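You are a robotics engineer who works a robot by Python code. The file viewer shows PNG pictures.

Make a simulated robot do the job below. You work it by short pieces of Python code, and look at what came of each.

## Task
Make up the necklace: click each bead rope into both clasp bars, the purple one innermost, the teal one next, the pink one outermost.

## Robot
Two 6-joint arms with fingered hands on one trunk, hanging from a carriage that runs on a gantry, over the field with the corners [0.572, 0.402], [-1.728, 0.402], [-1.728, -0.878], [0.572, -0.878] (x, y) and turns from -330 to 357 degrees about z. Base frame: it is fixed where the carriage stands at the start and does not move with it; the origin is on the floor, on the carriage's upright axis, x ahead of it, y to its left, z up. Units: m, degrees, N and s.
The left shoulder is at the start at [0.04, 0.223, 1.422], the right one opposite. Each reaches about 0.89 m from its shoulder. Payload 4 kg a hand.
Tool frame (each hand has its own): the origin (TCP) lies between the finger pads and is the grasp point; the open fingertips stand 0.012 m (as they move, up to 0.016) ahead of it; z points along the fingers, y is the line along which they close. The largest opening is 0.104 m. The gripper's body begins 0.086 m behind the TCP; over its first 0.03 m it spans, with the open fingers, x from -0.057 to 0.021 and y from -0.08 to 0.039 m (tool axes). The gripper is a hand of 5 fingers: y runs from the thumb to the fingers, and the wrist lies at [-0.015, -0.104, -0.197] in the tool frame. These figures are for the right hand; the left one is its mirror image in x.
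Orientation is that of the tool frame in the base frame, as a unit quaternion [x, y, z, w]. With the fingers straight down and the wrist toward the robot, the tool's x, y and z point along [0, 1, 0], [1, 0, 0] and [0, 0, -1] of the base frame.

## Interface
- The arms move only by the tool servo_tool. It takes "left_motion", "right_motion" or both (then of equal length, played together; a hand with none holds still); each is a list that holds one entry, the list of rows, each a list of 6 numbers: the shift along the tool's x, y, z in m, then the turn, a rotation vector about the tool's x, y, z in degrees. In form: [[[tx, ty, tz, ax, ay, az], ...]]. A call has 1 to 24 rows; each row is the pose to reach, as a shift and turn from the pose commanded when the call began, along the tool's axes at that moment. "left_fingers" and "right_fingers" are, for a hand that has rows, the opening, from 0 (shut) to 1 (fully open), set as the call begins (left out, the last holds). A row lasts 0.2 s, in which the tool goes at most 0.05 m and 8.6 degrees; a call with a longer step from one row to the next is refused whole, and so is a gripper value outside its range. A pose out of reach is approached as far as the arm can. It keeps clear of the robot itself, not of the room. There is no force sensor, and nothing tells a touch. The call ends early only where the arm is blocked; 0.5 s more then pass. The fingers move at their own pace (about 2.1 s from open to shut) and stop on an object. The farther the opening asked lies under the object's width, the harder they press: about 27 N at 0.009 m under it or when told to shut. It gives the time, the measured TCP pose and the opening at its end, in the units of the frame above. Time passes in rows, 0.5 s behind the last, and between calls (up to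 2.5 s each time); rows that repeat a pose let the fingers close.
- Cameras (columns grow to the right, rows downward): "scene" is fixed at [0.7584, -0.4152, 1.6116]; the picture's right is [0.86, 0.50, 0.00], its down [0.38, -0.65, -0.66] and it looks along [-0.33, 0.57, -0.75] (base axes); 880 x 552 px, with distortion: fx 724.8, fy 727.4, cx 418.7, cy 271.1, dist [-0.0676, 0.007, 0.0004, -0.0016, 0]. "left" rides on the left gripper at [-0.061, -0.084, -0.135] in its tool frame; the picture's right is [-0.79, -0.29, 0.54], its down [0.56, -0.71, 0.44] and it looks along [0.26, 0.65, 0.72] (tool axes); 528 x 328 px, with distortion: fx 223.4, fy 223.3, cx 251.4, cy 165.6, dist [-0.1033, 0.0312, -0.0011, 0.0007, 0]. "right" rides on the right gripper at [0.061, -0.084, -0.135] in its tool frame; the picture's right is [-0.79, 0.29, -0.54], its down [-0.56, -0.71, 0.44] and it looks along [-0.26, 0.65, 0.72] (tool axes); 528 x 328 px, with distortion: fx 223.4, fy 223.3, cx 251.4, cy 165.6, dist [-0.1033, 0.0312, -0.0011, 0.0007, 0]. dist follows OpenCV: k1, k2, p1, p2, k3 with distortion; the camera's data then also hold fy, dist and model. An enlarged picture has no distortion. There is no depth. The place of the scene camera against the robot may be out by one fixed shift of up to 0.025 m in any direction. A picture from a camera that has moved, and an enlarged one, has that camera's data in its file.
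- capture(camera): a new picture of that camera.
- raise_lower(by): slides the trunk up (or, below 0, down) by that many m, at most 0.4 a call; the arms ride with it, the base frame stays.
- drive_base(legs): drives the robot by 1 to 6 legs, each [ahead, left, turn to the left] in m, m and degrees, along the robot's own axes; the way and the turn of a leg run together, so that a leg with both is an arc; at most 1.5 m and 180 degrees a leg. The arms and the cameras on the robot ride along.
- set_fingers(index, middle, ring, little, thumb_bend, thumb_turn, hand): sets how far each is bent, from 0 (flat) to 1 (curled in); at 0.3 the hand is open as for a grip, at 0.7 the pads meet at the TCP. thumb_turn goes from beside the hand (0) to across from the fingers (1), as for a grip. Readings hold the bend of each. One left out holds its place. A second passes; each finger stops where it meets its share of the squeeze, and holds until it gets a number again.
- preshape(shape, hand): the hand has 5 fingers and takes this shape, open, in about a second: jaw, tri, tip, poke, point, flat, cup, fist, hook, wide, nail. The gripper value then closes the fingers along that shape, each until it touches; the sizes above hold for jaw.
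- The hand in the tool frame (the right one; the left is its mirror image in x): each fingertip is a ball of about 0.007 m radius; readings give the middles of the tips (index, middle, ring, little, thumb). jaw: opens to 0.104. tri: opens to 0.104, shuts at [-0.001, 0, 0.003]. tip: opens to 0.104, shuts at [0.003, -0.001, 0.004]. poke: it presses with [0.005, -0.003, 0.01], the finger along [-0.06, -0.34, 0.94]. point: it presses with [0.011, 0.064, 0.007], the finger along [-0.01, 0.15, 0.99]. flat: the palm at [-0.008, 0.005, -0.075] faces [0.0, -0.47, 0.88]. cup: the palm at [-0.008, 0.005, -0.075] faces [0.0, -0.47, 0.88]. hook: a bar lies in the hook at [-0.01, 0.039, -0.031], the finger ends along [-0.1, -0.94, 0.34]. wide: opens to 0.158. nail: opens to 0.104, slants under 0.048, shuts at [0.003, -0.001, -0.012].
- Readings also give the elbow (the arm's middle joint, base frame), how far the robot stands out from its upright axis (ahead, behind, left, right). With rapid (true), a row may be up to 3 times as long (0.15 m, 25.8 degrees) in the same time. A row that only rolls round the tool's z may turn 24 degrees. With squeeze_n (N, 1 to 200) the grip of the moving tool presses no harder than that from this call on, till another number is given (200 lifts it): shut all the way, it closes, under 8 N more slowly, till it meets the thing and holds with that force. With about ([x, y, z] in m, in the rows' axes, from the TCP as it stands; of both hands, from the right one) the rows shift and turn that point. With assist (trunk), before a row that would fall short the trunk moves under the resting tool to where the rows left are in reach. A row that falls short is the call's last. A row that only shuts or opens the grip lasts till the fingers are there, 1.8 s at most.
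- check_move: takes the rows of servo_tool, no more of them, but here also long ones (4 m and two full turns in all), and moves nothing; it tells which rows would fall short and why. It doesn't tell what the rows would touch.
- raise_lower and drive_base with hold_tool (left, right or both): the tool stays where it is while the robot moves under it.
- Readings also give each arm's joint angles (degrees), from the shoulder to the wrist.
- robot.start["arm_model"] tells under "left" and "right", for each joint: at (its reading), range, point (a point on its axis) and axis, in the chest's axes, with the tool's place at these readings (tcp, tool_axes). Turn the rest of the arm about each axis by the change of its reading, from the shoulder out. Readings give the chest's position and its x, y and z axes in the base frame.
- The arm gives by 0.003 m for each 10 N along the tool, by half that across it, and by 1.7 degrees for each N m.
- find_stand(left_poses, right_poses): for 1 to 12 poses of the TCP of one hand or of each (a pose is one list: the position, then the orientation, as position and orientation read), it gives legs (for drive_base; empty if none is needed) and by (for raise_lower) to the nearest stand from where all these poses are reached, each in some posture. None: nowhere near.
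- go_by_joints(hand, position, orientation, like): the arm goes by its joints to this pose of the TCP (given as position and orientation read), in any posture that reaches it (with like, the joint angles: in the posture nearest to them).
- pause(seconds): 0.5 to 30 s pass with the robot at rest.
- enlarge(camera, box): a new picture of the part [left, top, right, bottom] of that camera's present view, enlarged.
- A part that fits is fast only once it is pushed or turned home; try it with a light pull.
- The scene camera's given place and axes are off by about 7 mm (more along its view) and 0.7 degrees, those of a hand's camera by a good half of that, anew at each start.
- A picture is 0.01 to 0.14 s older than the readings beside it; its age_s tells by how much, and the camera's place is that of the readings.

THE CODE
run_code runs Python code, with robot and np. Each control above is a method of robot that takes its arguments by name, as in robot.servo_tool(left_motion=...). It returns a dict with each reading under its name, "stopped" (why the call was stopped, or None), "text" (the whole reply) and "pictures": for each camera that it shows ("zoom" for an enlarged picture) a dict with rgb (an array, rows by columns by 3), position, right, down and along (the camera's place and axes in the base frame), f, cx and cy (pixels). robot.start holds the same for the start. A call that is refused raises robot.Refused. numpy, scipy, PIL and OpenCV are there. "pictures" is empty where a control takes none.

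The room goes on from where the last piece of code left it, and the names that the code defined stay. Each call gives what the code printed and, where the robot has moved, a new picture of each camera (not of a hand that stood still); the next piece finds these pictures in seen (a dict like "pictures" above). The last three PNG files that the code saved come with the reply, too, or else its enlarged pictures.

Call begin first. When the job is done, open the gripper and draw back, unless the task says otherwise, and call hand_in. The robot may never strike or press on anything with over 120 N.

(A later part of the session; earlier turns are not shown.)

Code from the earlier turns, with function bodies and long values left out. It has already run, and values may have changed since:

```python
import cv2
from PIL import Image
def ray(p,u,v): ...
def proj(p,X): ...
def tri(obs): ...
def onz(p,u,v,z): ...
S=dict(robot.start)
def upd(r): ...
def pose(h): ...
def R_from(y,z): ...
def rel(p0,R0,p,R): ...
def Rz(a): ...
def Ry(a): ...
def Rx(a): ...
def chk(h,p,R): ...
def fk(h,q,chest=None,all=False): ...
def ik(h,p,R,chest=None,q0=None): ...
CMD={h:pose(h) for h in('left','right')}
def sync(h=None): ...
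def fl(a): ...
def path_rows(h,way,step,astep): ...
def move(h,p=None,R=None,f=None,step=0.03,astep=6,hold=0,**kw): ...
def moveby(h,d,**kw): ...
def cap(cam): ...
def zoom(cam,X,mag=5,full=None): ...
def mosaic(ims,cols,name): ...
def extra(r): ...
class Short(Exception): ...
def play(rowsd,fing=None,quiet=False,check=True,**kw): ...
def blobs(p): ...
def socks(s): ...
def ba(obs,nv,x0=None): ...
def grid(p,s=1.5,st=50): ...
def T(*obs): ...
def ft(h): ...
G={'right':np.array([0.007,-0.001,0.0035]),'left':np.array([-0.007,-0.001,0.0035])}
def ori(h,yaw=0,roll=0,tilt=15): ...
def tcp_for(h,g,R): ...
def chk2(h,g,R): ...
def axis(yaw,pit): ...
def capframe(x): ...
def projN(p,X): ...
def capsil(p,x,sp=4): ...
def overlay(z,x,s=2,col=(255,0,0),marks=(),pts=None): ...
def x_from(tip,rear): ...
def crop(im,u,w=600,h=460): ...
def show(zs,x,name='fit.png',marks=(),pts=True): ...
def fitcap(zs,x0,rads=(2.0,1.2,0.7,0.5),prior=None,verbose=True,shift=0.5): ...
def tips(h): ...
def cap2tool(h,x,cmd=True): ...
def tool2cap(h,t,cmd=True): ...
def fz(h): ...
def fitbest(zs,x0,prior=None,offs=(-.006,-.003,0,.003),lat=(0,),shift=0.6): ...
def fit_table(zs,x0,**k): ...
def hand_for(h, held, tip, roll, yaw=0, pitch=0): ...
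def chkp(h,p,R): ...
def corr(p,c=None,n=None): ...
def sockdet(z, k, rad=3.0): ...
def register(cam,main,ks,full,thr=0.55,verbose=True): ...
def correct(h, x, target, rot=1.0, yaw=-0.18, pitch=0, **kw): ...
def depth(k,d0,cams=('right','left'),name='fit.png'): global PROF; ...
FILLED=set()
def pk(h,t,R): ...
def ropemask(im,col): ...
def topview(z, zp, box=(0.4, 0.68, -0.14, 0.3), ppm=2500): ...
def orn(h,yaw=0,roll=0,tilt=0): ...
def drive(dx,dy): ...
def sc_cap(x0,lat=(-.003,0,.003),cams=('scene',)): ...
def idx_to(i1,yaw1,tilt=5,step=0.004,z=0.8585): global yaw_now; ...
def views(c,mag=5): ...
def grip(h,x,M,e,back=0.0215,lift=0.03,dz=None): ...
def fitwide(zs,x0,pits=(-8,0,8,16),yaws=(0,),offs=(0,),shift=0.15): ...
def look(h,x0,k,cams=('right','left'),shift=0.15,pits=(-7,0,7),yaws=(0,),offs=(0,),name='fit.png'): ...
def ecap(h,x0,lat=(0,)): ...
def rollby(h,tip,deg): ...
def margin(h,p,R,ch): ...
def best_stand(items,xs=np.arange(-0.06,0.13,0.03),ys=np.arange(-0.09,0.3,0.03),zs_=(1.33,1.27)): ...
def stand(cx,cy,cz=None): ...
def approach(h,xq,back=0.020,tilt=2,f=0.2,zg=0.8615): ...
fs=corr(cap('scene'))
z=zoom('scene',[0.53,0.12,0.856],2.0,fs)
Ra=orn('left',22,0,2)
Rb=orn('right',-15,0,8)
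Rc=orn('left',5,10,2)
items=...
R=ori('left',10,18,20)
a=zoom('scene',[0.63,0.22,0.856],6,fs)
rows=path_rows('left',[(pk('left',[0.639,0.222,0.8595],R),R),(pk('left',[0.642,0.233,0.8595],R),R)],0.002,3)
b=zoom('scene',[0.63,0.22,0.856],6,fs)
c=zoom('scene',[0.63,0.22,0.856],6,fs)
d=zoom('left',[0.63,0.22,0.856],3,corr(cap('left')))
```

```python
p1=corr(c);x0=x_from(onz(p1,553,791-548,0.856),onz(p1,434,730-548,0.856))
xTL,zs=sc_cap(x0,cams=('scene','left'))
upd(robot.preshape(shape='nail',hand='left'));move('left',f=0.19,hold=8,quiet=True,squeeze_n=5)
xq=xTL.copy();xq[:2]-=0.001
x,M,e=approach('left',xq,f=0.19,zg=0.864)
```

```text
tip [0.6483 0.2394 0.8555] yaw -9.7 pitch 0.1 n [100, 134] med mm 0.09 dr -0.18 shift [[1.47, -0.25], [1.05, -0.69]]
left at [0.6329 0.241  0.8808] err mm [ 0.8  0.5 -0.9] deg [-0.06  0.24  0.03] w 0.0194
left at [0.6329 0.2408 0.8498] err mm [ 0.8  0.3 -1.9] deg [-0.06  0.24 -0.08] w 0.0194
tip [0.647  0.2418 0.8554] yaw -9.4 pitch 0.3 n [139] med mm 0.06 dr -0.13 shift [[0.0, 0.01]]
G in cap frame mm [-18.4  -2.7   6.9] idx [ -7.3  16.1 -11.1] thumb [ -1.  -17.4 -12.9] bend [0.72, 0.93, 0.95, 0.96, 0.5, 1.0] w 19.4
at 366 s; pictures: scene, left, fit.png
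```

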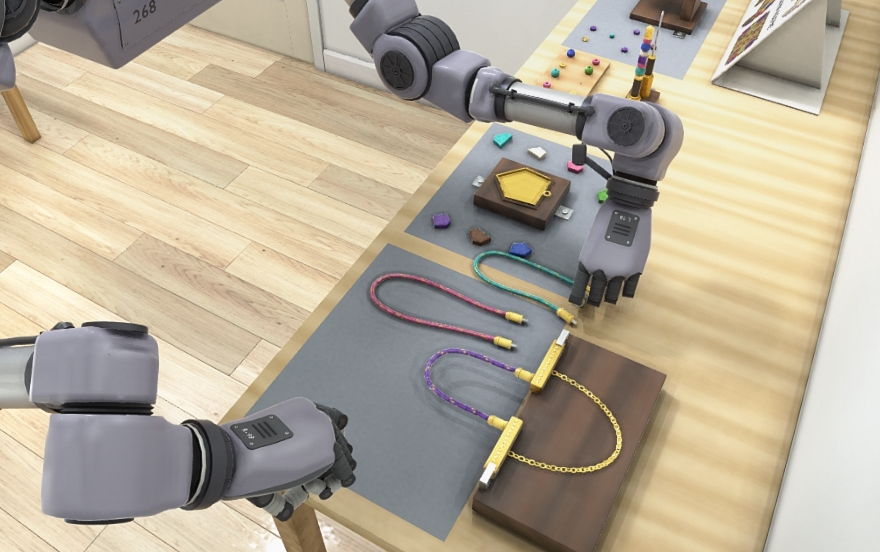

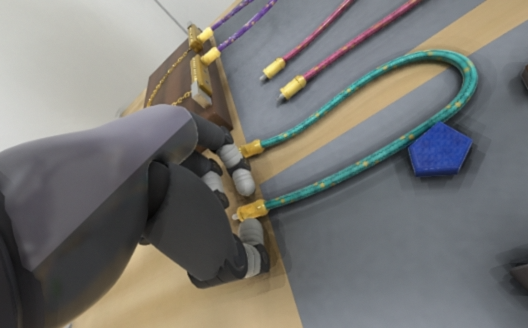

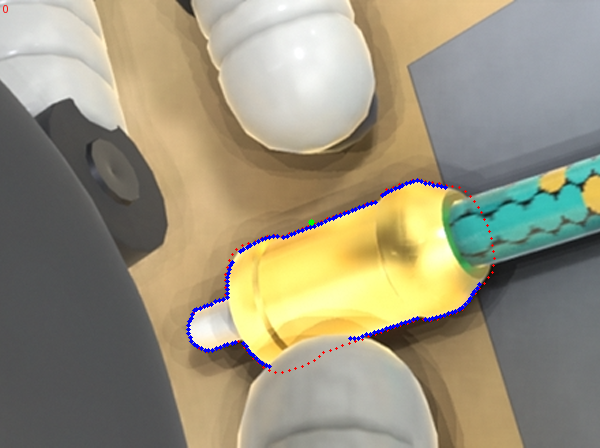

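```python
moveby('left',M@np.array([-0.0012,0.0025,0]),quiet=True)
moveby('left',[0,0,-0.0065],step=0.002,hold=1);print(tips('left'))
x,M,e=ecap('left',x,lat=(-.002,0,.002))
def fz(h):
    r=upd(robot.enlarge(camera=h,box=[215,175,303,240] if h=='right' else [200,175,288,240]));p=dict(r['pictures']['zoom']);p['cam']=h;p['tool']=pose(h);return p
```

```text
left at [0.6328 0.2461 0.8461] err mm [1.4 3.  1. ] deg [-0.17  0.12  0.03] w 0.0196
(array([0.6266, 0.2297, 0.8583]), array([0.6301, 0.2635, 0.8588]))
tip [0.6483 0.2397 0.8554] yaw -9.7 pitch 0.3 n [163] med mm 0.06 dr -0.13 shift [[0.0, 0.01]]
G in cap frame mm [-21.    4.2   3.2] idx [ -7.   16.  -12.2] thumb [ -1.  -17.4 -12.9] bend [0.72, 0.93, 0.95, 0.96, 0.5, 1.0] w 19.6
at 368 s; pictures: scene, left, fit.png
```

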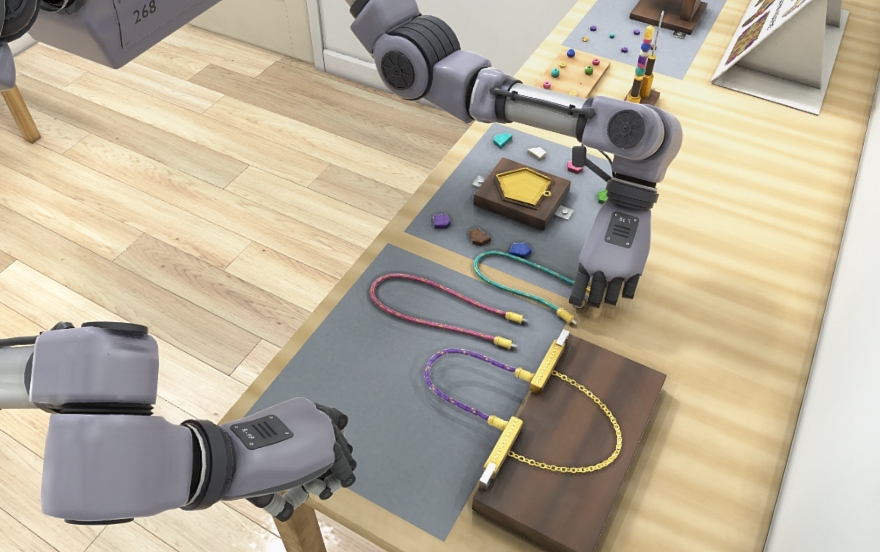

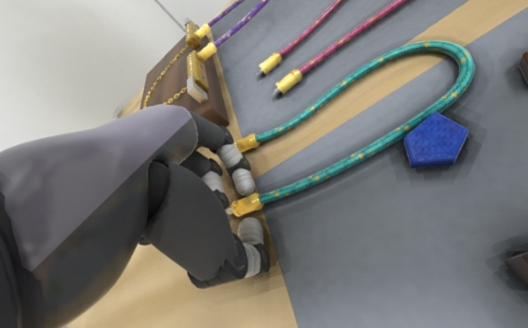

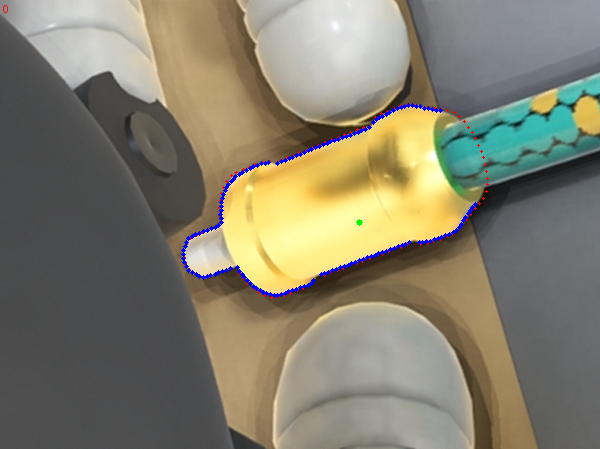

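```python
moveby('left',M@np.array([0.0005,-0.002,0]),hold=1);a=fz('left')
moveby('left',[0,0,-0.001],hold=1);b=fz('left')
moveby('left',[0,0,-0.001],hold=1);c=fz('left')
def gold_c(z):
    hsv=cv2.cvtColor(z['rgb'],cv2.COLOR_RGB2HSV);m=((hsv[...,0]>78)&(hsv[...,0]<98)&(hsv[...,1]>90));ys,xs=np.nonzero(m);k=xs<xs.min()+60;return xs[k].mean().round(1),ys[k].mean().round(1)
print([gold_c(q) for q in (a,b,c)])
mosaic([q['rgb'] for q in (a,b,c)],3,'seq.png')
```

```text
left at [0.6345 0.244  0.8454] err mm [3.  2.9 0.2] deg [-0.06  0.24  0.03] w 0.0203
left at [0.6346 0.2432 0.8454] err mm [3.1 2.1 1.2] deg [-0.06  0.24  0.03] w 0.0204
left at [0.6347 0.2433 0.8456] err mm [3.2 2.2 2.4] deg [-0.05  0.12  0.03] w 0.0205
[(np.float64(372.1), np.float64(116.7)), (np.float64(372.7), np.float64(120.7)), (np.float64(373.7), np.float64(120.2))]
at 369 s; pictures: scene, seq.png
```

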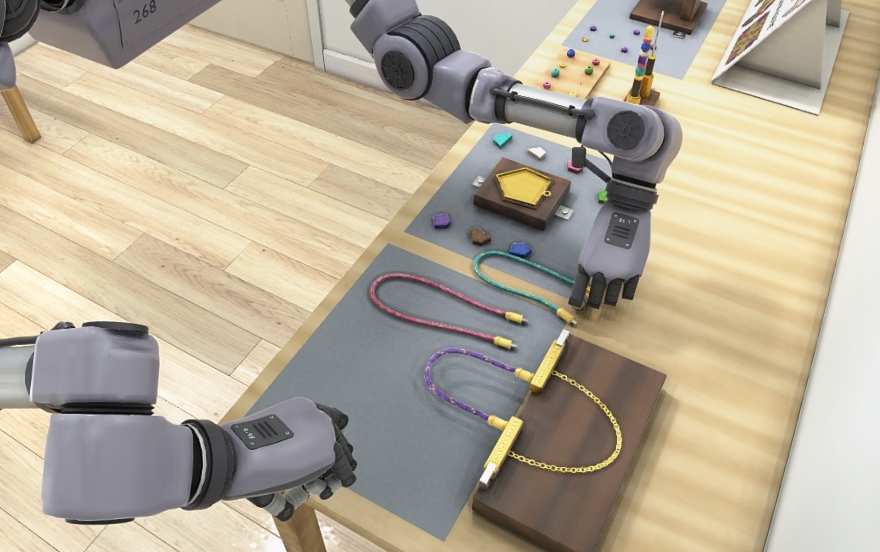

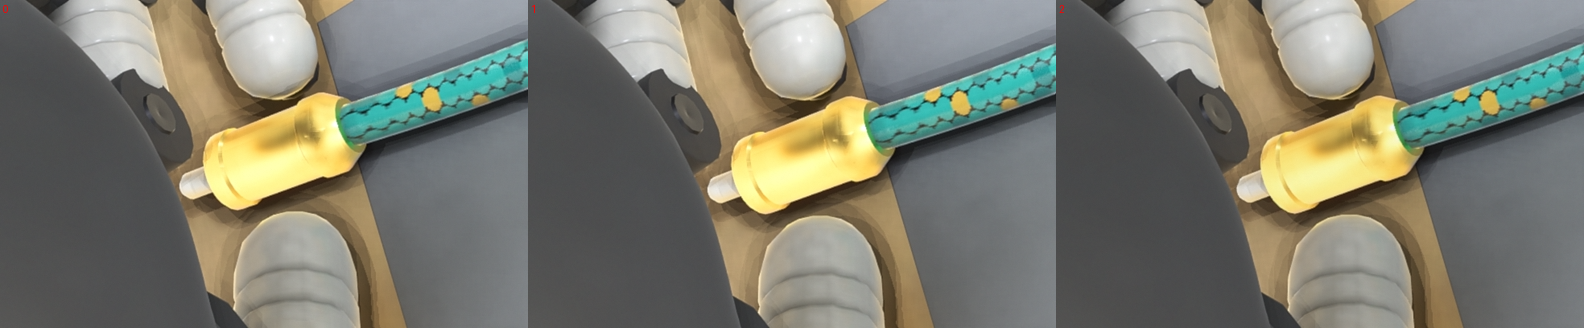

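```python
moveby('left',[0,0,0.0014],hold=1,quiet=True)
move('left',f=0,hold=3,squeeze_n=5);print(ft('left'));a=fz('left')
move('left',f=0,hold=4,squeeze_n=16);print(ft('left'));b=fz('left')
moveby('left',[0.003,-0.004,0.02],step=0.004,quiet=True)
moveby('left',[0.004,0.0,0.04],step=0.005,hold=1);print(ft('left'));c=fz('left')
mosaic([q['rgb'] for q in (a,b,c)],3,'seq.png')
```

```text
left at [0.6335 0.2422 0.8435] err mm [ 2.   1.1 -1.1] deg [-0.06  0.24  0.03] w 0.0095
idx [ -7.2   9.4 -13. ] thumb [ -1.  -12.3 -14.6] bend [0.75, 0.95, 0.97, 0.98, 0.5, 1.0] w 9.5
left at [0.6335 0.2422 0.8439] err mm [ 2.   1.1 -0.7] deg [-0.06  0.24  0.03] w 0.0062
idx [ -7.3   7.7 -13.9] thumb [  0.2 -10.5 -13.6] bend [0.75, 1.0, 1.0, 1.0, 0.5, 1.0] w 6.2
left at [0.6394 0.2394 0.9042] err mm [ 0.9  2.3 -0.4] deg [-0.05  0.12  0.03] w 0.0041
idx [ -7.1   6.9 -12. ] thumb [ -0.1 -11.3 -14.1] bend [0.75, 1.0, 1.0, 1.0, 0.51, 1.0] w 4.1
at 376 s; pictures: scene, left, seq.png
```

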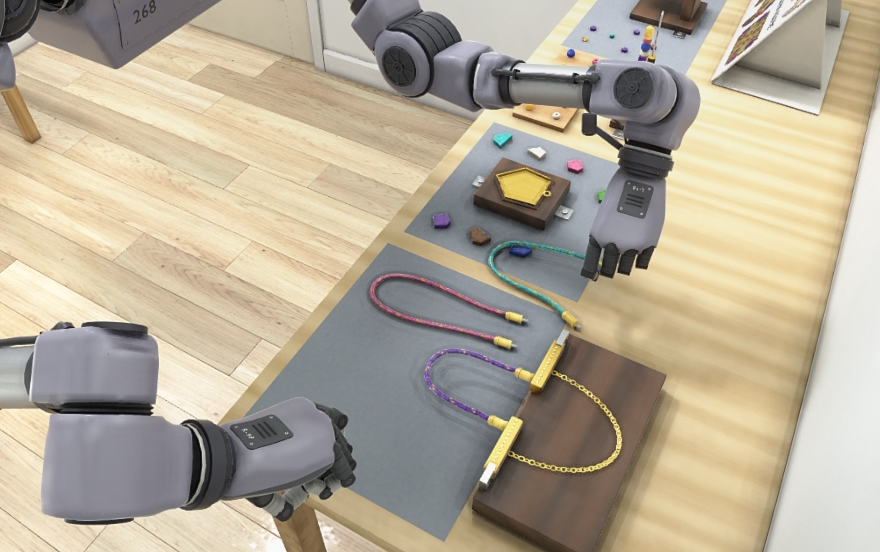

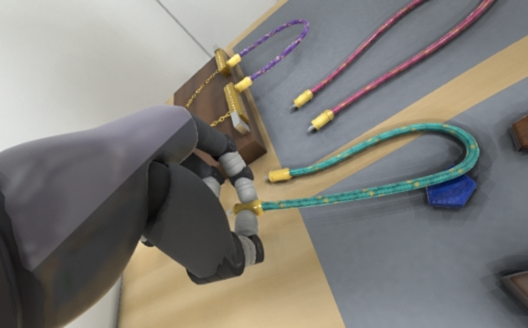

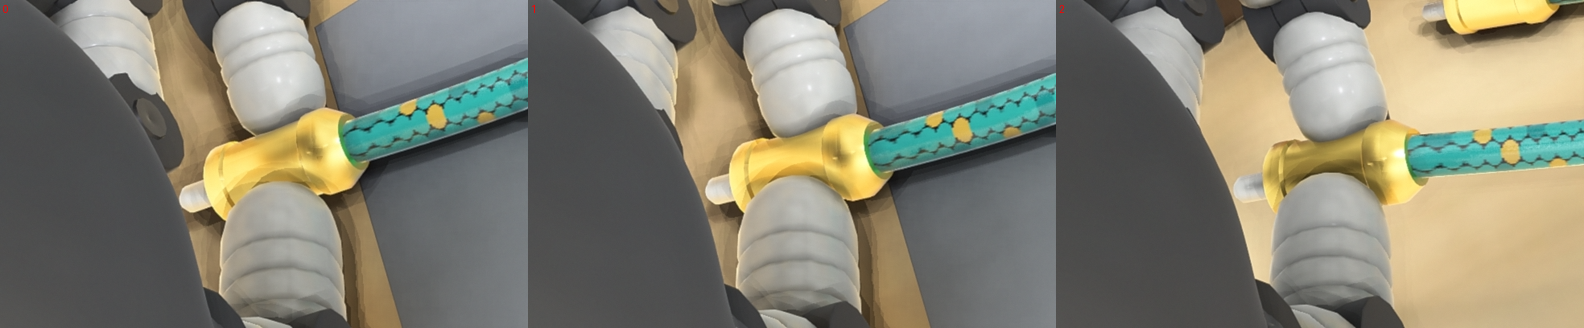

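```python
move('right',[0.57,0.02,0.98],orn('right',-10,15,10),quiet=True)
R=orn('left',5,5,2)
rows=path_rows('left',[(tcp_for('left',[0.640,0.25,0.935],R),R),(tcp_for('left',[0.645,0.325,0.94],R),R)],0.005,2);play({'left':rows+[rows[-1]]});print(ft('left'))
Rb=orn('right',-10,0,8)
items=[('right',tcp_for('right',[0.625,0.2,0.857],Rb),Rb),('left',*CMD['left'])]
print(best_stand(items,xs=np.arange(-0.03,0.13,0.03),ys=np.arange(0.21,0.37,0.03),zs_=(1.28,)))
z=zoom('scene',[0.57,0.24,0.87],3.5,fs);z2=zoom('right',[0.57,0.24,0.88],3,corr(cap('right')))
mosaic([z['rgb'],z2['rgb'],fz('left')['rgb']],2,'seq.png')
```

```text
left at [0.652  0.3248 0.9268] err mm [ 2.2  0.9 -0.9] deg [-0.22 -0.17 -0.18] w 0.0049
left at [0.6521 0.3247 0.9269] err mm [ 2.3  0.8 -0.8] deg [-0.22 -0.17 -0.18] w 0.0049
idx [ -6.    7.5 -13.2] thumb [  0.1 -10.7 -12.7] bend [0.75, 1.0, 1.0, 1.0, 0.5, 1.0] w 4.9
[(np.float64(8.2), np.float64(-0.03), np.float64(0.3), 1.28), (np.float64(6.6), np.float64(-0.03), np.float64(0.27), 1.28), (np.float64(5.5), np.float64(-0.03), np.float64(0.33), 1.28), (np.float64(5.1), np.float64(0.0), np.float64(0.3), 1.28), (np.float64(3.9), np.float64(0.0), np.float64(0.27), 1.28)]
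at 387 s; pictures: scene, right, left, seq.png
```

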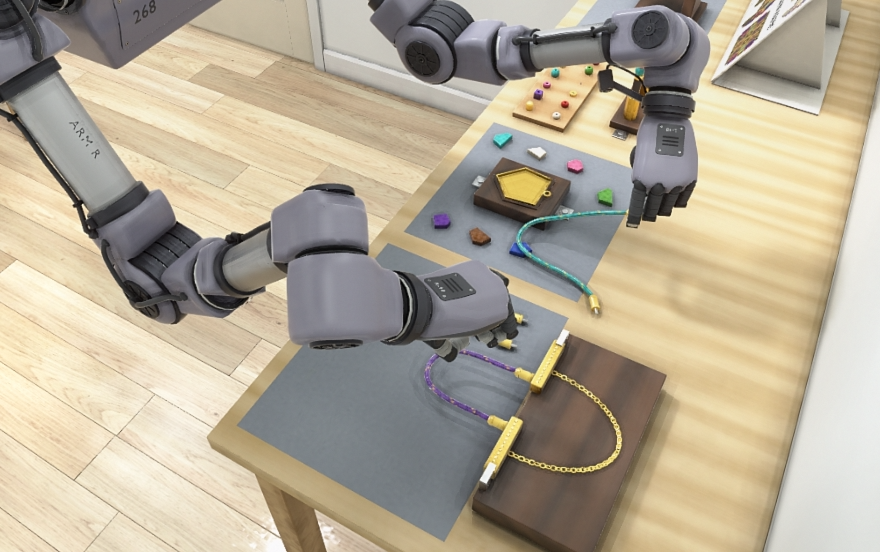

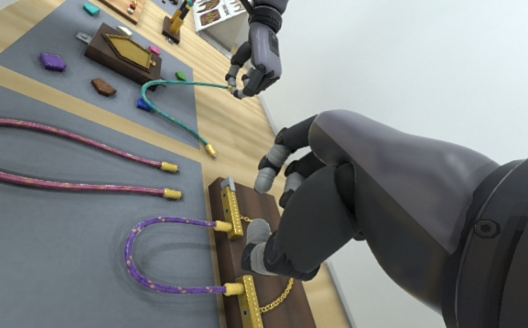

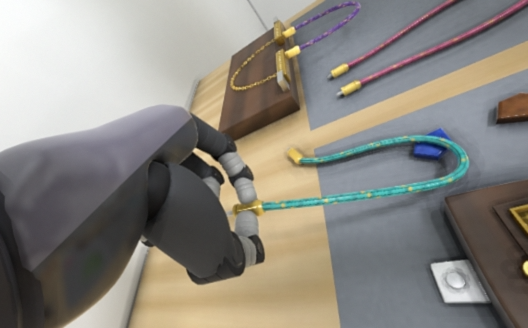

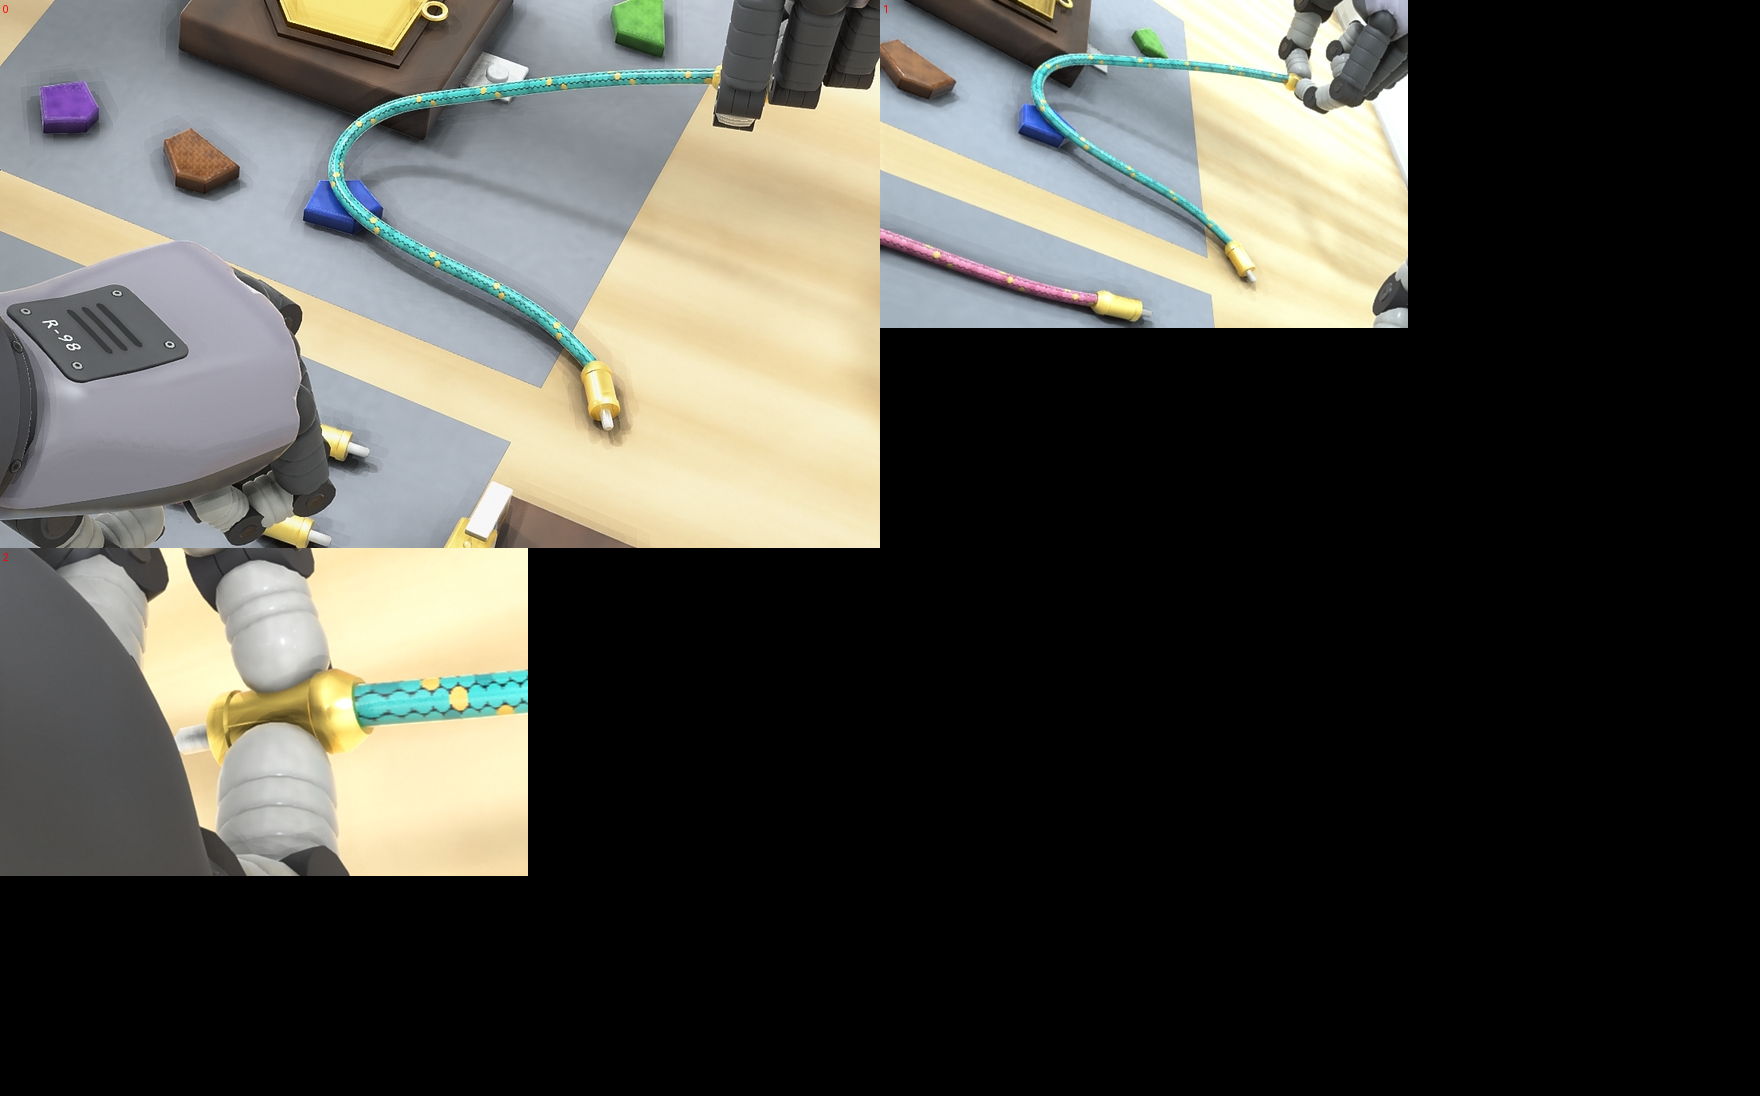

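```python
p1=corr(z);x0=x_from(onz(p1,608,428,0.856),onz(p1,594,366,0.856));print(x0)
xTR,zs=sc_cap(x0,cams=('scene','right','left'));show(zs,xTR)
gL=CMD['left'][0]+CMD['left'][1].apply(G['left'])
yw=np.degrees(xTR[3])+12;Rb=orn('right',yw,0,4);g=xTR[:3]-0.02*axis(xTR[3],0)
for ro,yl in ((5,5),(20,0),(30,0)):
    Rl=orn('left',yl,ro,2)
    items=[('right',tcp_for('right',[g[0],g[1],0.857],Rb),Rb),('left',tcp_for('left',gL,Rl),Rl)]
    print(ro,best_stand(items,xs=np.arange(-0.06,0.07,0.03),ys=np.arange(0.27,0.40,0.03),zs_=(1.28,)))
```

```text
[ 0.6532  0.2117  0.856  -1.0425  0.    ]
tip [0.6523 0.2112 0.8561] yaw -59.3 pitch 0.1 n [83, 54, 82] med mm 0.05 dr -0.18 shift [[1.19, -0.02], [0.52, 0.01], [1.42, -0.6]]
5 [(np.float64(3.4), np.float64(-0.03), np.float64(0.33), 1.28), (np.float64(2.9), np.float64(-0.03), np.float64(0.36), 1.28), (np.float64(0.7), np.float64(0.0), np.float64(0.33), 1.28), (np.float64(0.6), np.float64(-0.03), np.float64(0.39), 1.28), (np.float64(0.4), np.float64(-0.03), np.float64(0.3), 1.28)]
20 [(np.float64(4.1), np.float64(0.0), np.float64(0.36), 1.28), (np.float64(3.4), np.float64(0.0), np.float64(0.39), 1.28), (np.float64(3.2), np.float64(-0.03), np.float64(0.33), 1.28), (np.float64(1.4), np.float64(0.03), np.float64(0.36), 1.28), (np.float64(0.7), np.float64(0.0), np.float64(0.33), 1.28)]
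30 [(np.float64(6.5), np.float64(0.0), np.float64(0.39), 1.28), (np.float64(4.1), np.float64(0.0), np.float64(0.36), 1.28), (np.float64(3.2), np.float64(0.03), np.float64(0.39), 1.28), (np.float64(1.4), np.float64(0.03), np.float64(0.36), 1.28), (np.float64(0.7), np.float64(0.0), np.float64(0.33), 1.28)]
at 387 s; pictures: fit.png
```

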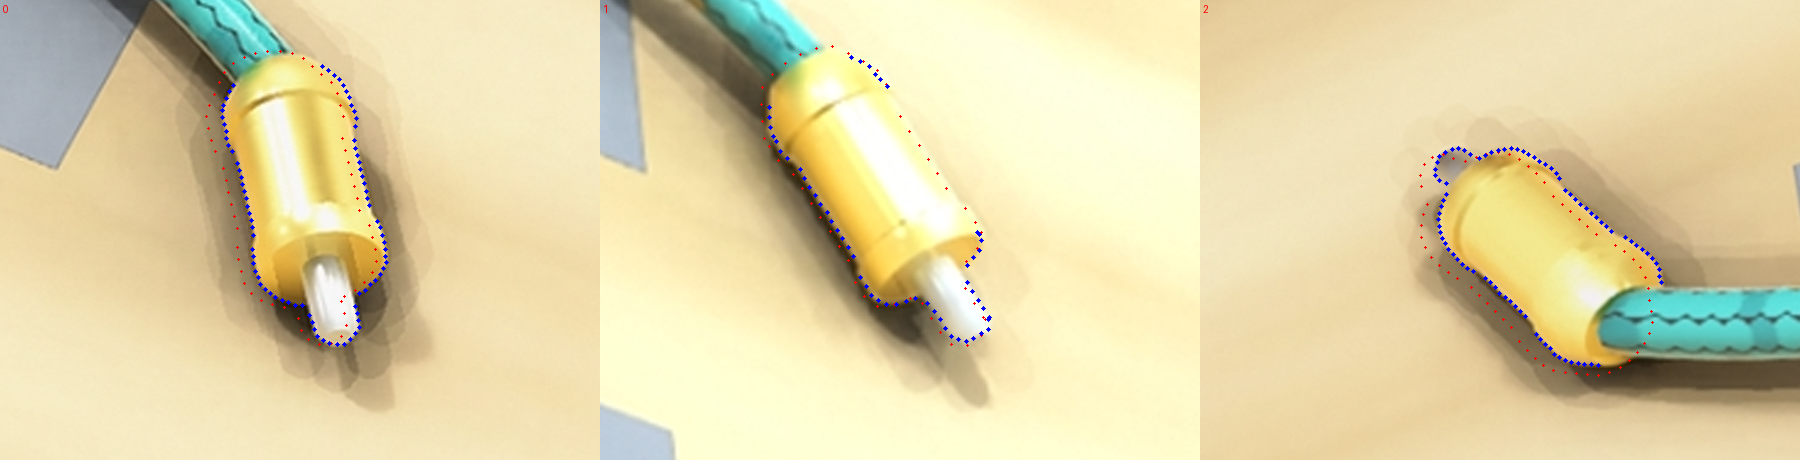

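```python
R=orn('left',5,22,2)
move('left',tcp_for('left',[0.648,0.342,0.955],R),R,step=0.004,astep=2,hold=1);print(ft('left'),S['left_elbow'],fk('left',S['left_joint angles'],all=True)[2][5])
move('right',[0.58,0.10,0.97],orn('right',-25,10,8),quiet=True)
stand(-0.015,0.345)
z=zoom('scene',[0.58,0.26,0.87],3.5,fs)
mosaic([z['rgb'],fz('left')['rgb']],2,'seq.png');print(ft('left'))
```

```text
left at [0.6539 0.3396 0.9429] err mm [ 0.8  2.2 -0.8] deg [-0.08  0.11 -0.05] w 0.0049
idx [ -6.    7.5 -13.2] thumb [  0.1 -10.7 -12.7] bend [0.75, 1.0, 1.0, 1.0, 0.51, 1.0] w 4.9 [0.309, 0.4459, 1.061] [0.6221 0.5084 1.0857]
Traceback (most recent call last):
  File "code96", line 4, in <module>
    move('right',[0.58,0.10,0.97],orn('right',-25,10,8),quiet=True)
    ~~~~^^^^^^^^^^^^^^^^^^^^^^^^^^^^^^^^^^^^^^^^^^^^^^^^^^^^^^^^^^^
  File "code6", line 38, in move
    return play({h:rows},None if f is None else {h:f},**kw)
  File "code12", line 18, in play
    if 'fall short' in t: raise Short(t)
                          ^^^^^^^^^^^^^^
Short: right hand would fall short: row 3 (row 3: the arm would meet the robot's body; short by 0.026 m and 5.0 degrees; another posture of the arm reaches the last pose; with assist the robot looks for a place from which the rows are in reach)
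right fingertips at the last pose, as now bent (base frame): [[0.584, 0.117, 0.984], [0.577, 0.085, 1.015], [0.585, 0.072, 1.025], [0.595, 0.059, 1.032], [0.566, 0.083, 0.978]]
at 389 s; pictures: scene, left
```

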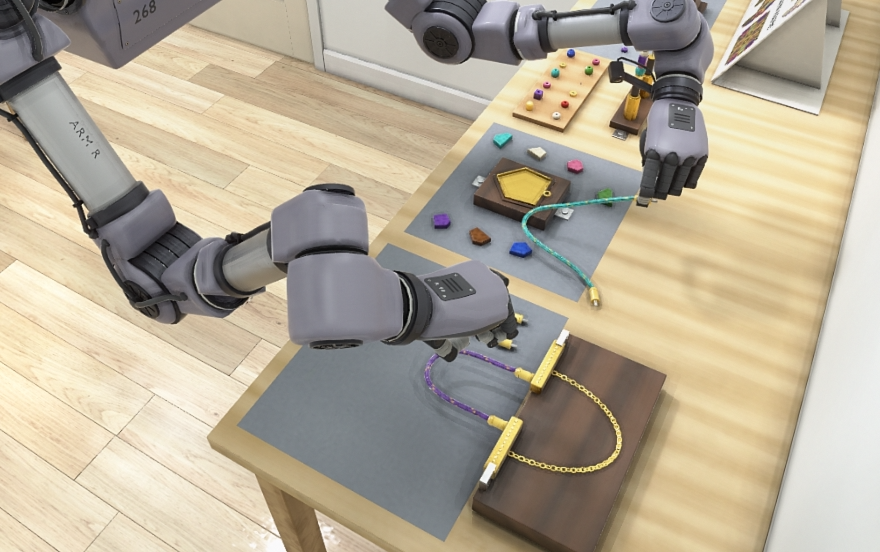

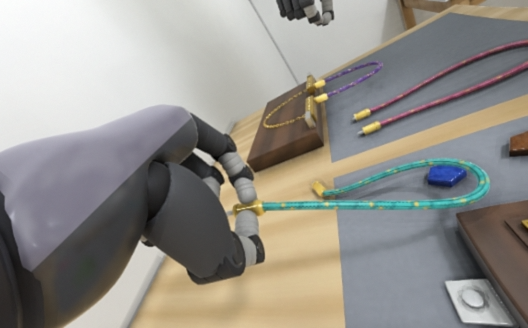

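```python
stand(-0.015,0.345);print(S['left_elbow'])
move('right',[0.60,0.12,0.96],orn('right',-35,5,6),quiet=True)
z=zoom('scene',[0.60,0.26,0.87],5,fs)
mosaic([z['rgb'],fz('left')['rgb']],2,'seq.png');print(ft('left'))
```

```text
[] [-0.0133, 0.344, 1.2808] [29.9, 32.0, 0.0, 90.4, 76.4, -86.5, -55.3] [49.2, -10.1, 0.0, 55.6, 46.7, -79.5, -61.0] {'left': array([ 0.6, -2.8, -1.1]), 'right': array([-1.3, -4.2, -0.9])}
[0.3012, 0.5034, 1.0821]
idx [ -6.9   7.3 -11.7] thumb [  0.1 -10.7 -12.7] bend [0.75, 1.0, 1.0, 1.0, 0.51, 1.0] w 4.8
at 398 s; pictures: scene, right, left, seq.png
```

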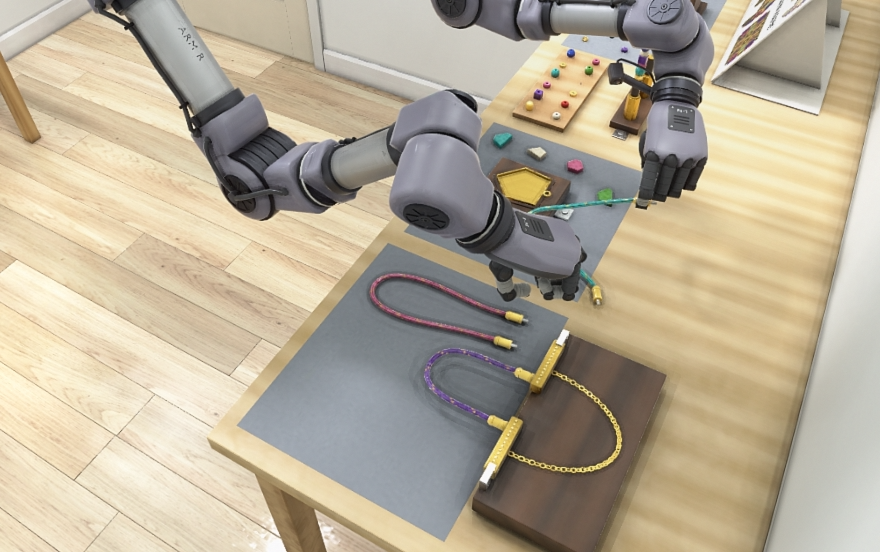

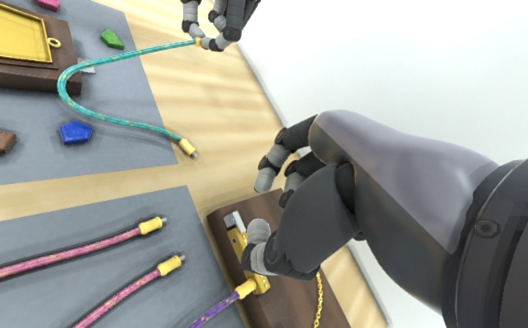

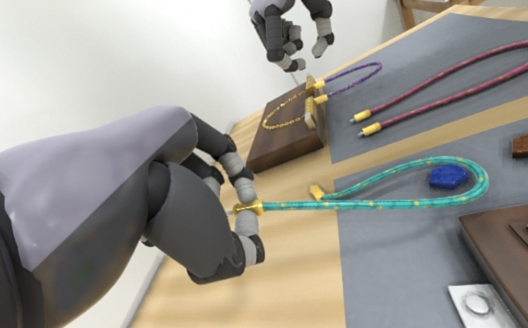

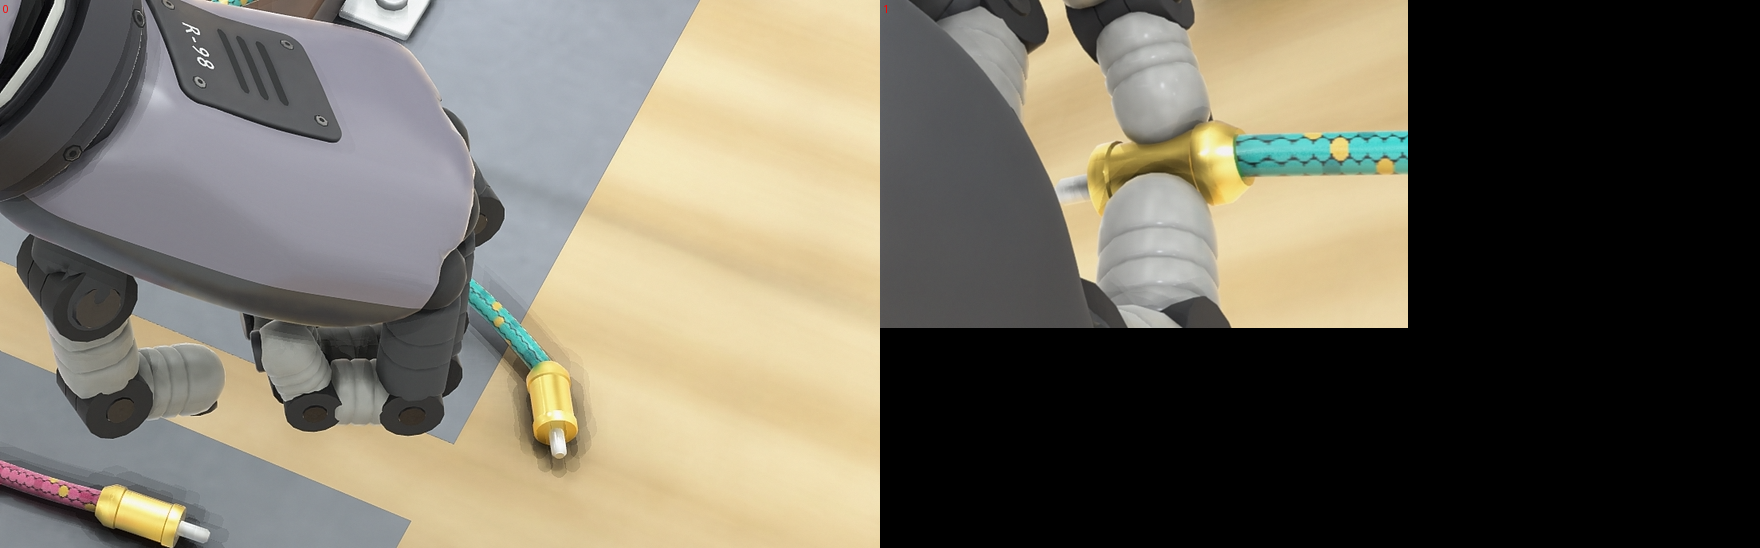

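```python
p1=corr(z);x0=x_from(onz(p1,559,455,0.856),onz(p1,547,366,0.856));x0[0]-=0.001
zs=[zoom(c,x0[:3]-0.015*axis(*x0[3:]),6,corr(cap(c))) for c in('scene','right','left')]
xTR=fitwide(zs,x0,pits=(-6,0),offs=(-.002,0,.002),shift=0.7);show(zs,xTR)
g=xTR[:3]-0.02*axis(xTR[3],0)
for sk in (0,6,12):
    for tl in (2,6):
        print(sk,tl,chk2('right',[g[0],g[1],0.857],orn('right',np.degrees(xTR[3])+sk,0,tl)))
```

```text
tip [0.6479 0.2266 0.8549] yaw -63.1 pitch -0.2 n [12, 74, 72] med mm 0.06 dr -0.12 shift [[0.56, 0.47], [0.27, -0.71], [0.95, -0.36]]
0 2 ("right hand would fall short: row 1 (row 1: the arm would meet the robot's body; short by 0.025 m and 4.0 degrees; the last pose is in reach with the trunk moved by 0.1 m;", (array([ 31.9, -17.8,   0. ,  67.2, -12.9, -62.6,  -7. ]), 0.0))
0 6 ("right hand would fall short: row 1 (row 1: the arm would meet the robot's body; short by 0.045 m and 7.0 degrees; the last pose is in reach with the trunk moved by 0.1 m;", (array([ 31. , -19.2,   0. ,  67.1, -17.9, -60.4,  -7.2]), 0.0))
6 2 ('every row is in reach', (array([ 32.5, -16.5,   0. ,  67.6,  -7.4, -64. , -14.1]), 0.0))
6 6 ("right hand would fall short: row 1 (row 1: the arm would meet the robot's body; short by 0.029 m and 4.0 degrees; the last pose is in reach with the trunk moved by 0.1 m;", (array([ 31.4, -18. ,   0. ,  68. , -12.1, -61.6, -14.7]), 0.0))
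12 2 ('every row is in reach', (array([ 33.3, -15.3,   0. ,  67.6,  -2.1, -65.6, -20.9]), 0.0))
12 6 ("right hand would fall short: row 1 (row 1: the arm would meet the robot's body; short by 0.007 m and 1.0 degrees; the last pose is in reach with the trunk moved by 0.05 m", (array([ 32. , -16.7,   0. ,  68.5,  -6.5, -63.2, -21.8]), 0.0))
at 398 s; pictures: scene, fit.png
```

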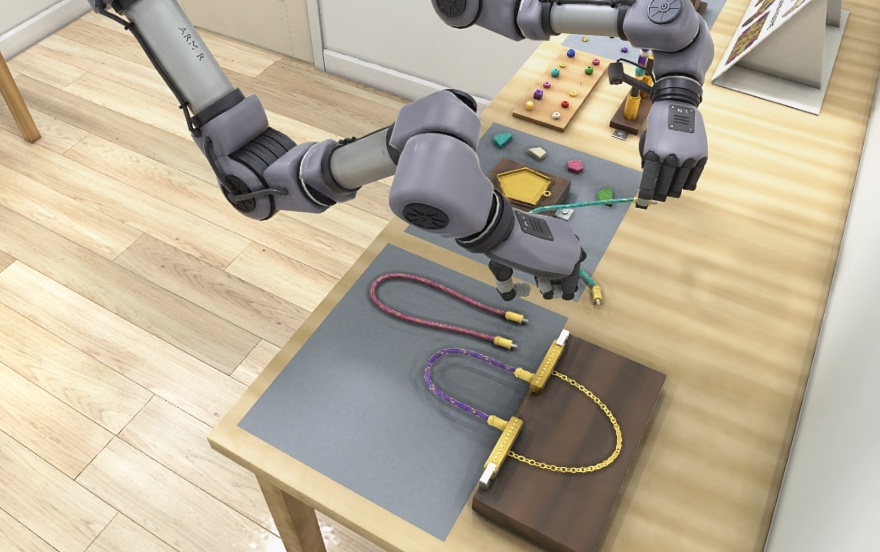

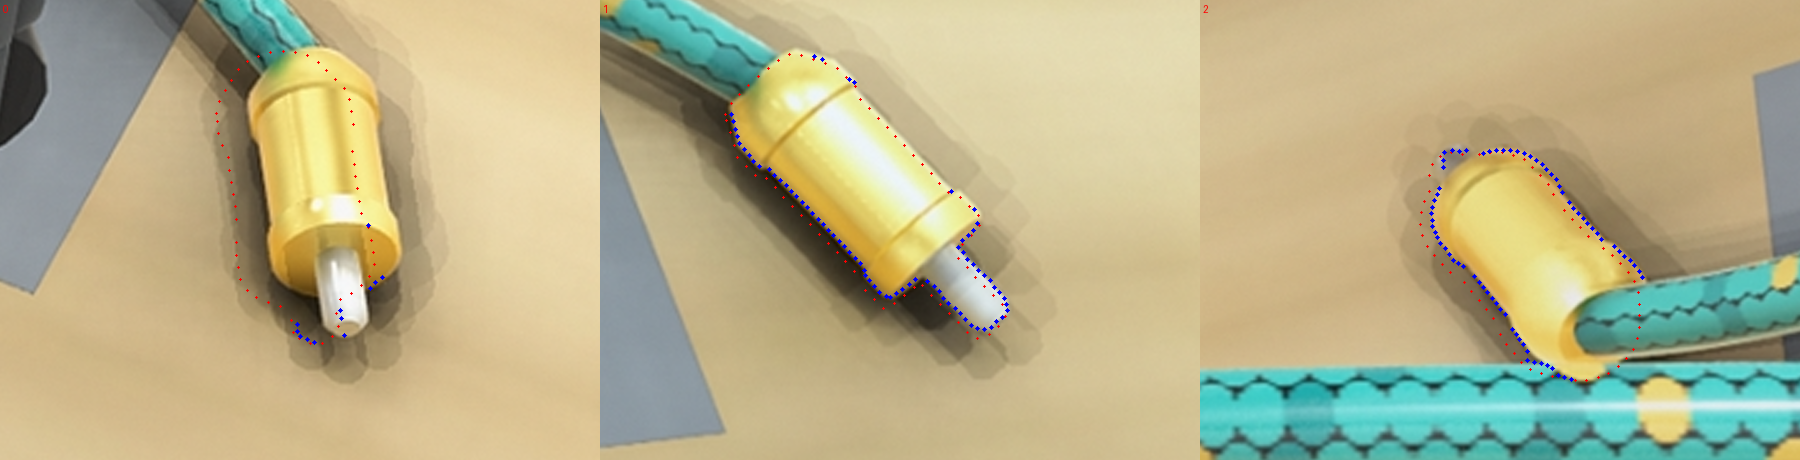

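```python
stand(-0.015,0.378)
def approach(h,xq,back=0.020,tilt=2,f=0.2,zg=0.8615,skew=0):
    R=orn(h,np.degrees(xq[3])+skew,0,tilt);g=xq[:3]-back*axis(xq[3],0);g[2]=zg
    move(h,tcp_for(h,g+[0,0,0.03],R),R,f=f,hold=1,squeeze_n=5,step=0.015)
    move(h,tcp_for(h,g,R),R,step=0.008,hold=1)
    return ecap(h,xq,lat=(-.003,0,.003))
zs=[zoom(c,xTR[:3]-0.015*axis(*xTR[3:]),6,corr(cap(c))) for c in('right','left')]
xTR=fit_table(zs,xTR,lat=(-.003,0,.003))
```

```text
[] [-0.0146, 0.3792, 1.2798] [31.0, 9.8, 0.0, 95.9, 33.9, -89.0, -33.7] [50.7, -13.5, 0.0, 51.9, 44.2, -76.4, -61.0] {'left': array([ 1.2, -1.9,  1.1]), 'right': array([0.2, 0. , 0.2])}
tip [0.647  0.2274 0.8557] yaw -62.9 pitch 0.2 n [76, 74] med mm 0.07 dr -0.15 shift [[0.11, -0.1], [0.25, 0.02]]
at 400 s; pictures: scene, 1145_zoom.png, 1147_zoom.png
```

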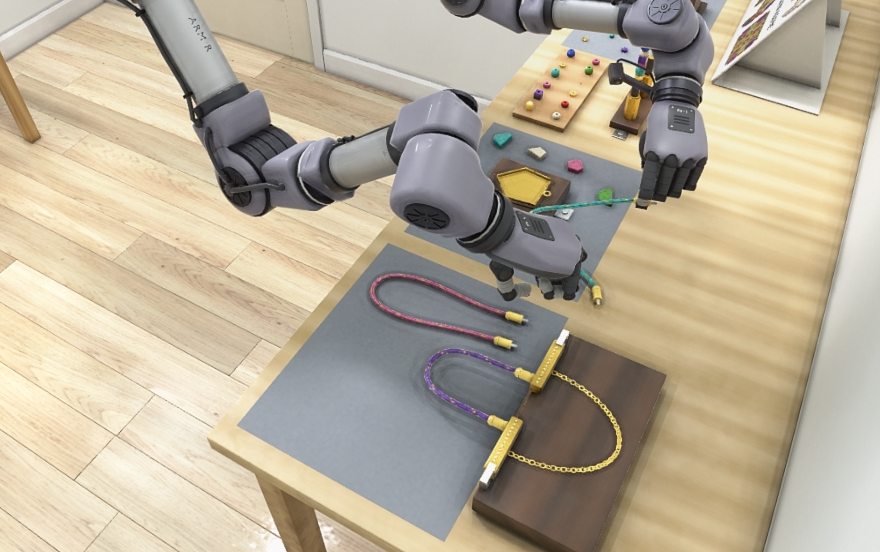

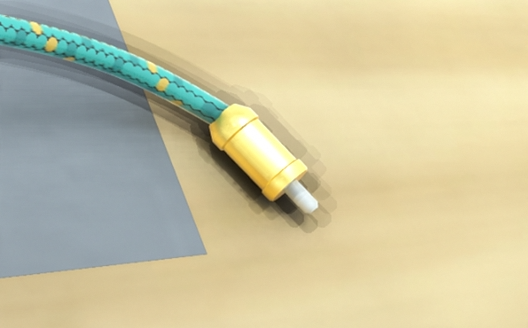

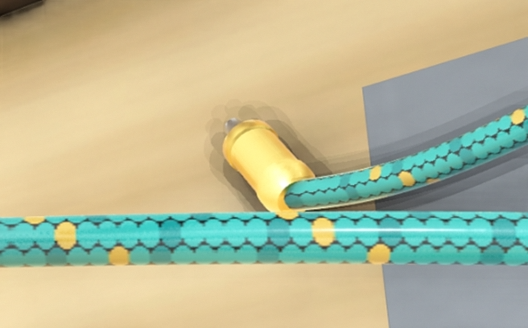

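```python
move('right',[0.625,0.20,0.93],orn('right',-50,0,2),quiet=True)
x,M,e=approach('right',xTR,skew=8,zg=0.861)
z=zoom('left',x[:3]-0.02*M[:,0],4,corr(cap('left')));Image.fromarray(overlay(z,None,1.5)).save('a.png')
```

```text
right at [0.6428 0.2433 0.8777] err mm [ 1.8  1.7 -1. ] deg [0.1  0.12 0.12] w 0.0199
right at [0.641  0.2419 0.8485] err mm [ 0.   0.3 -0.2] deg [0.16 0.22 0.12] w 0.0199
tip [0.6475 0.2279 0.8552] yaw -62.9 pitch 0.3 n [135] med mm 0.07 dr -0.20 shift [[-0.01, 0.01]]
G in cap frame mm [-19.9  -0.5   5.8] idx [  6.7  16.6 -12.3] thumb [  0.6 -18.6 -13.5] bend [0.72, 0.93, 0.95, 0.96, 0.5, 1.0] w 19.9
at 405 s; pictures: scene, right, fit.png, a.png
```

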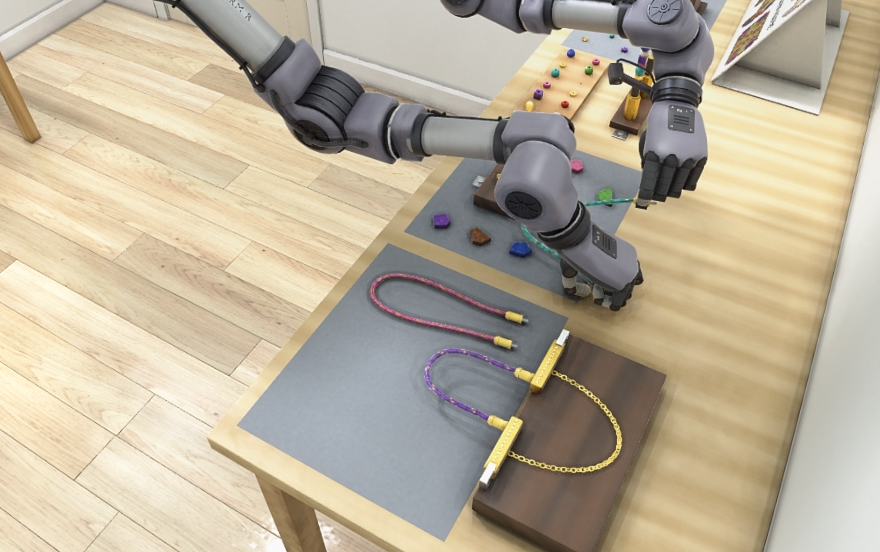

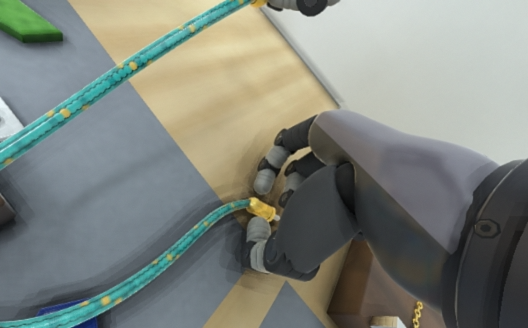

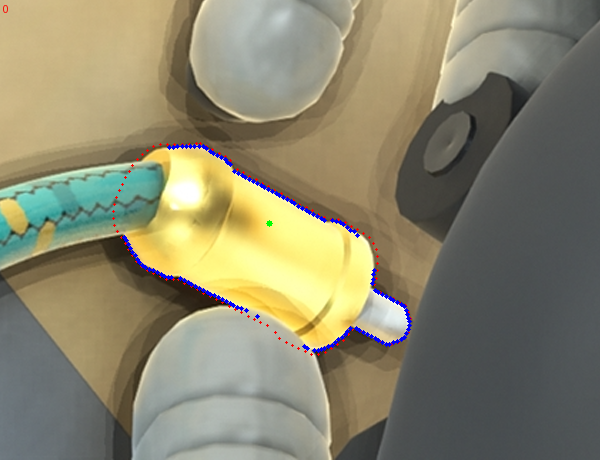

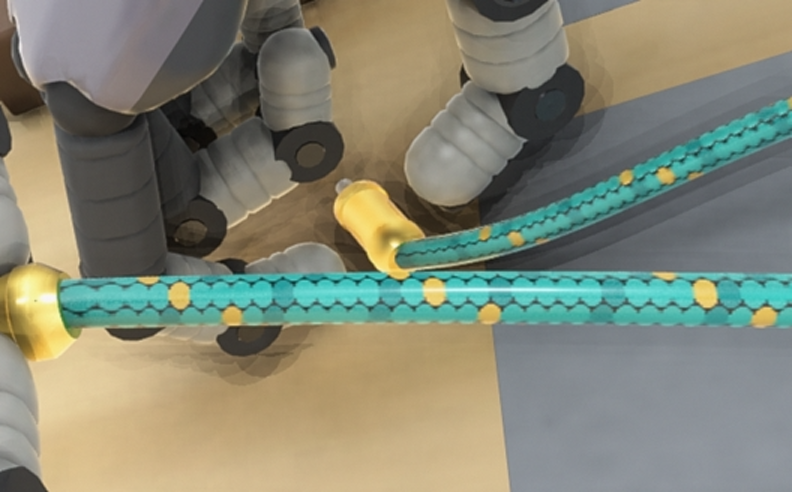

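```python
moveby('right',[0,0,-0.0043],step=0.0015,hold=1);a=fz('right')
move('right',f=0,hold=3,squeeze_n=5);print(ft('right'));b=fz('right')
move('right',f=0,hold=4,squeeze_n=16);print(ft('right'));c=fz('right')
moveby('right',[0,-0.003,0.025],step=0.004,quiet=True)
R=orn('right',-35,8,2)
move('right',tcp_for('right',[0.640,0.20,0.945],R),R,step=0.005,astep=2,hold=1);print(ft('right'),ft('left'));d=fz('right')
mosaic([q['rgb'] for q in (a,b,c,d,fz('left'))],3,'seq.png')
```

```text
right at [0.6426 0.2432 0.8451] err mm [1.6 1.6 0.7] deg [0.1  0.12 0.12] w 0.0204
right at [0.6419 0.2436 0.8463] err mm [0.9 2.  1.9] deg [0.1  0.12 0.12] w 0.0087
idx [  7.2   8.4 -12.9] thumb [  0.1 -13.1 -13.7] bend [0.75, 0.95, 0.97, 0.98, 0.5, 1.0] w 8.7
right at [0.6418 0.2437 0.8464] err mm [0.8 2.1 2. ] deg [0.1  0.12 0.12] w 0.0059
idx [  6.9   7.5 -13.2] thumb [ -0.9 -11.  -13.5] bend [0.75, 1.0, 1.0, 1.0, 0.5, 1.0] w 5.9
right at [0.6447 0.2009 0.9306] err mm [-0.4  1.8 -2.2] deg [ 0.04 -0.05  0.12] w 0.0056
idx [  6.2   6.8 -11.9] thumb [ -0.1 -11.8 -13.9] bend [0.75, 1.0, 1.0, 1.0, 0.5, 1.0] w 5.6 idx [ -6.9   7.3 -11.7] thumb [  0.  -11.  -14.1] bend [0.75, 1.0, 1.0, 1.0, 0.5, 1.0] w 4.5
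at 413 s; pictures: scene, right, seq.png
```

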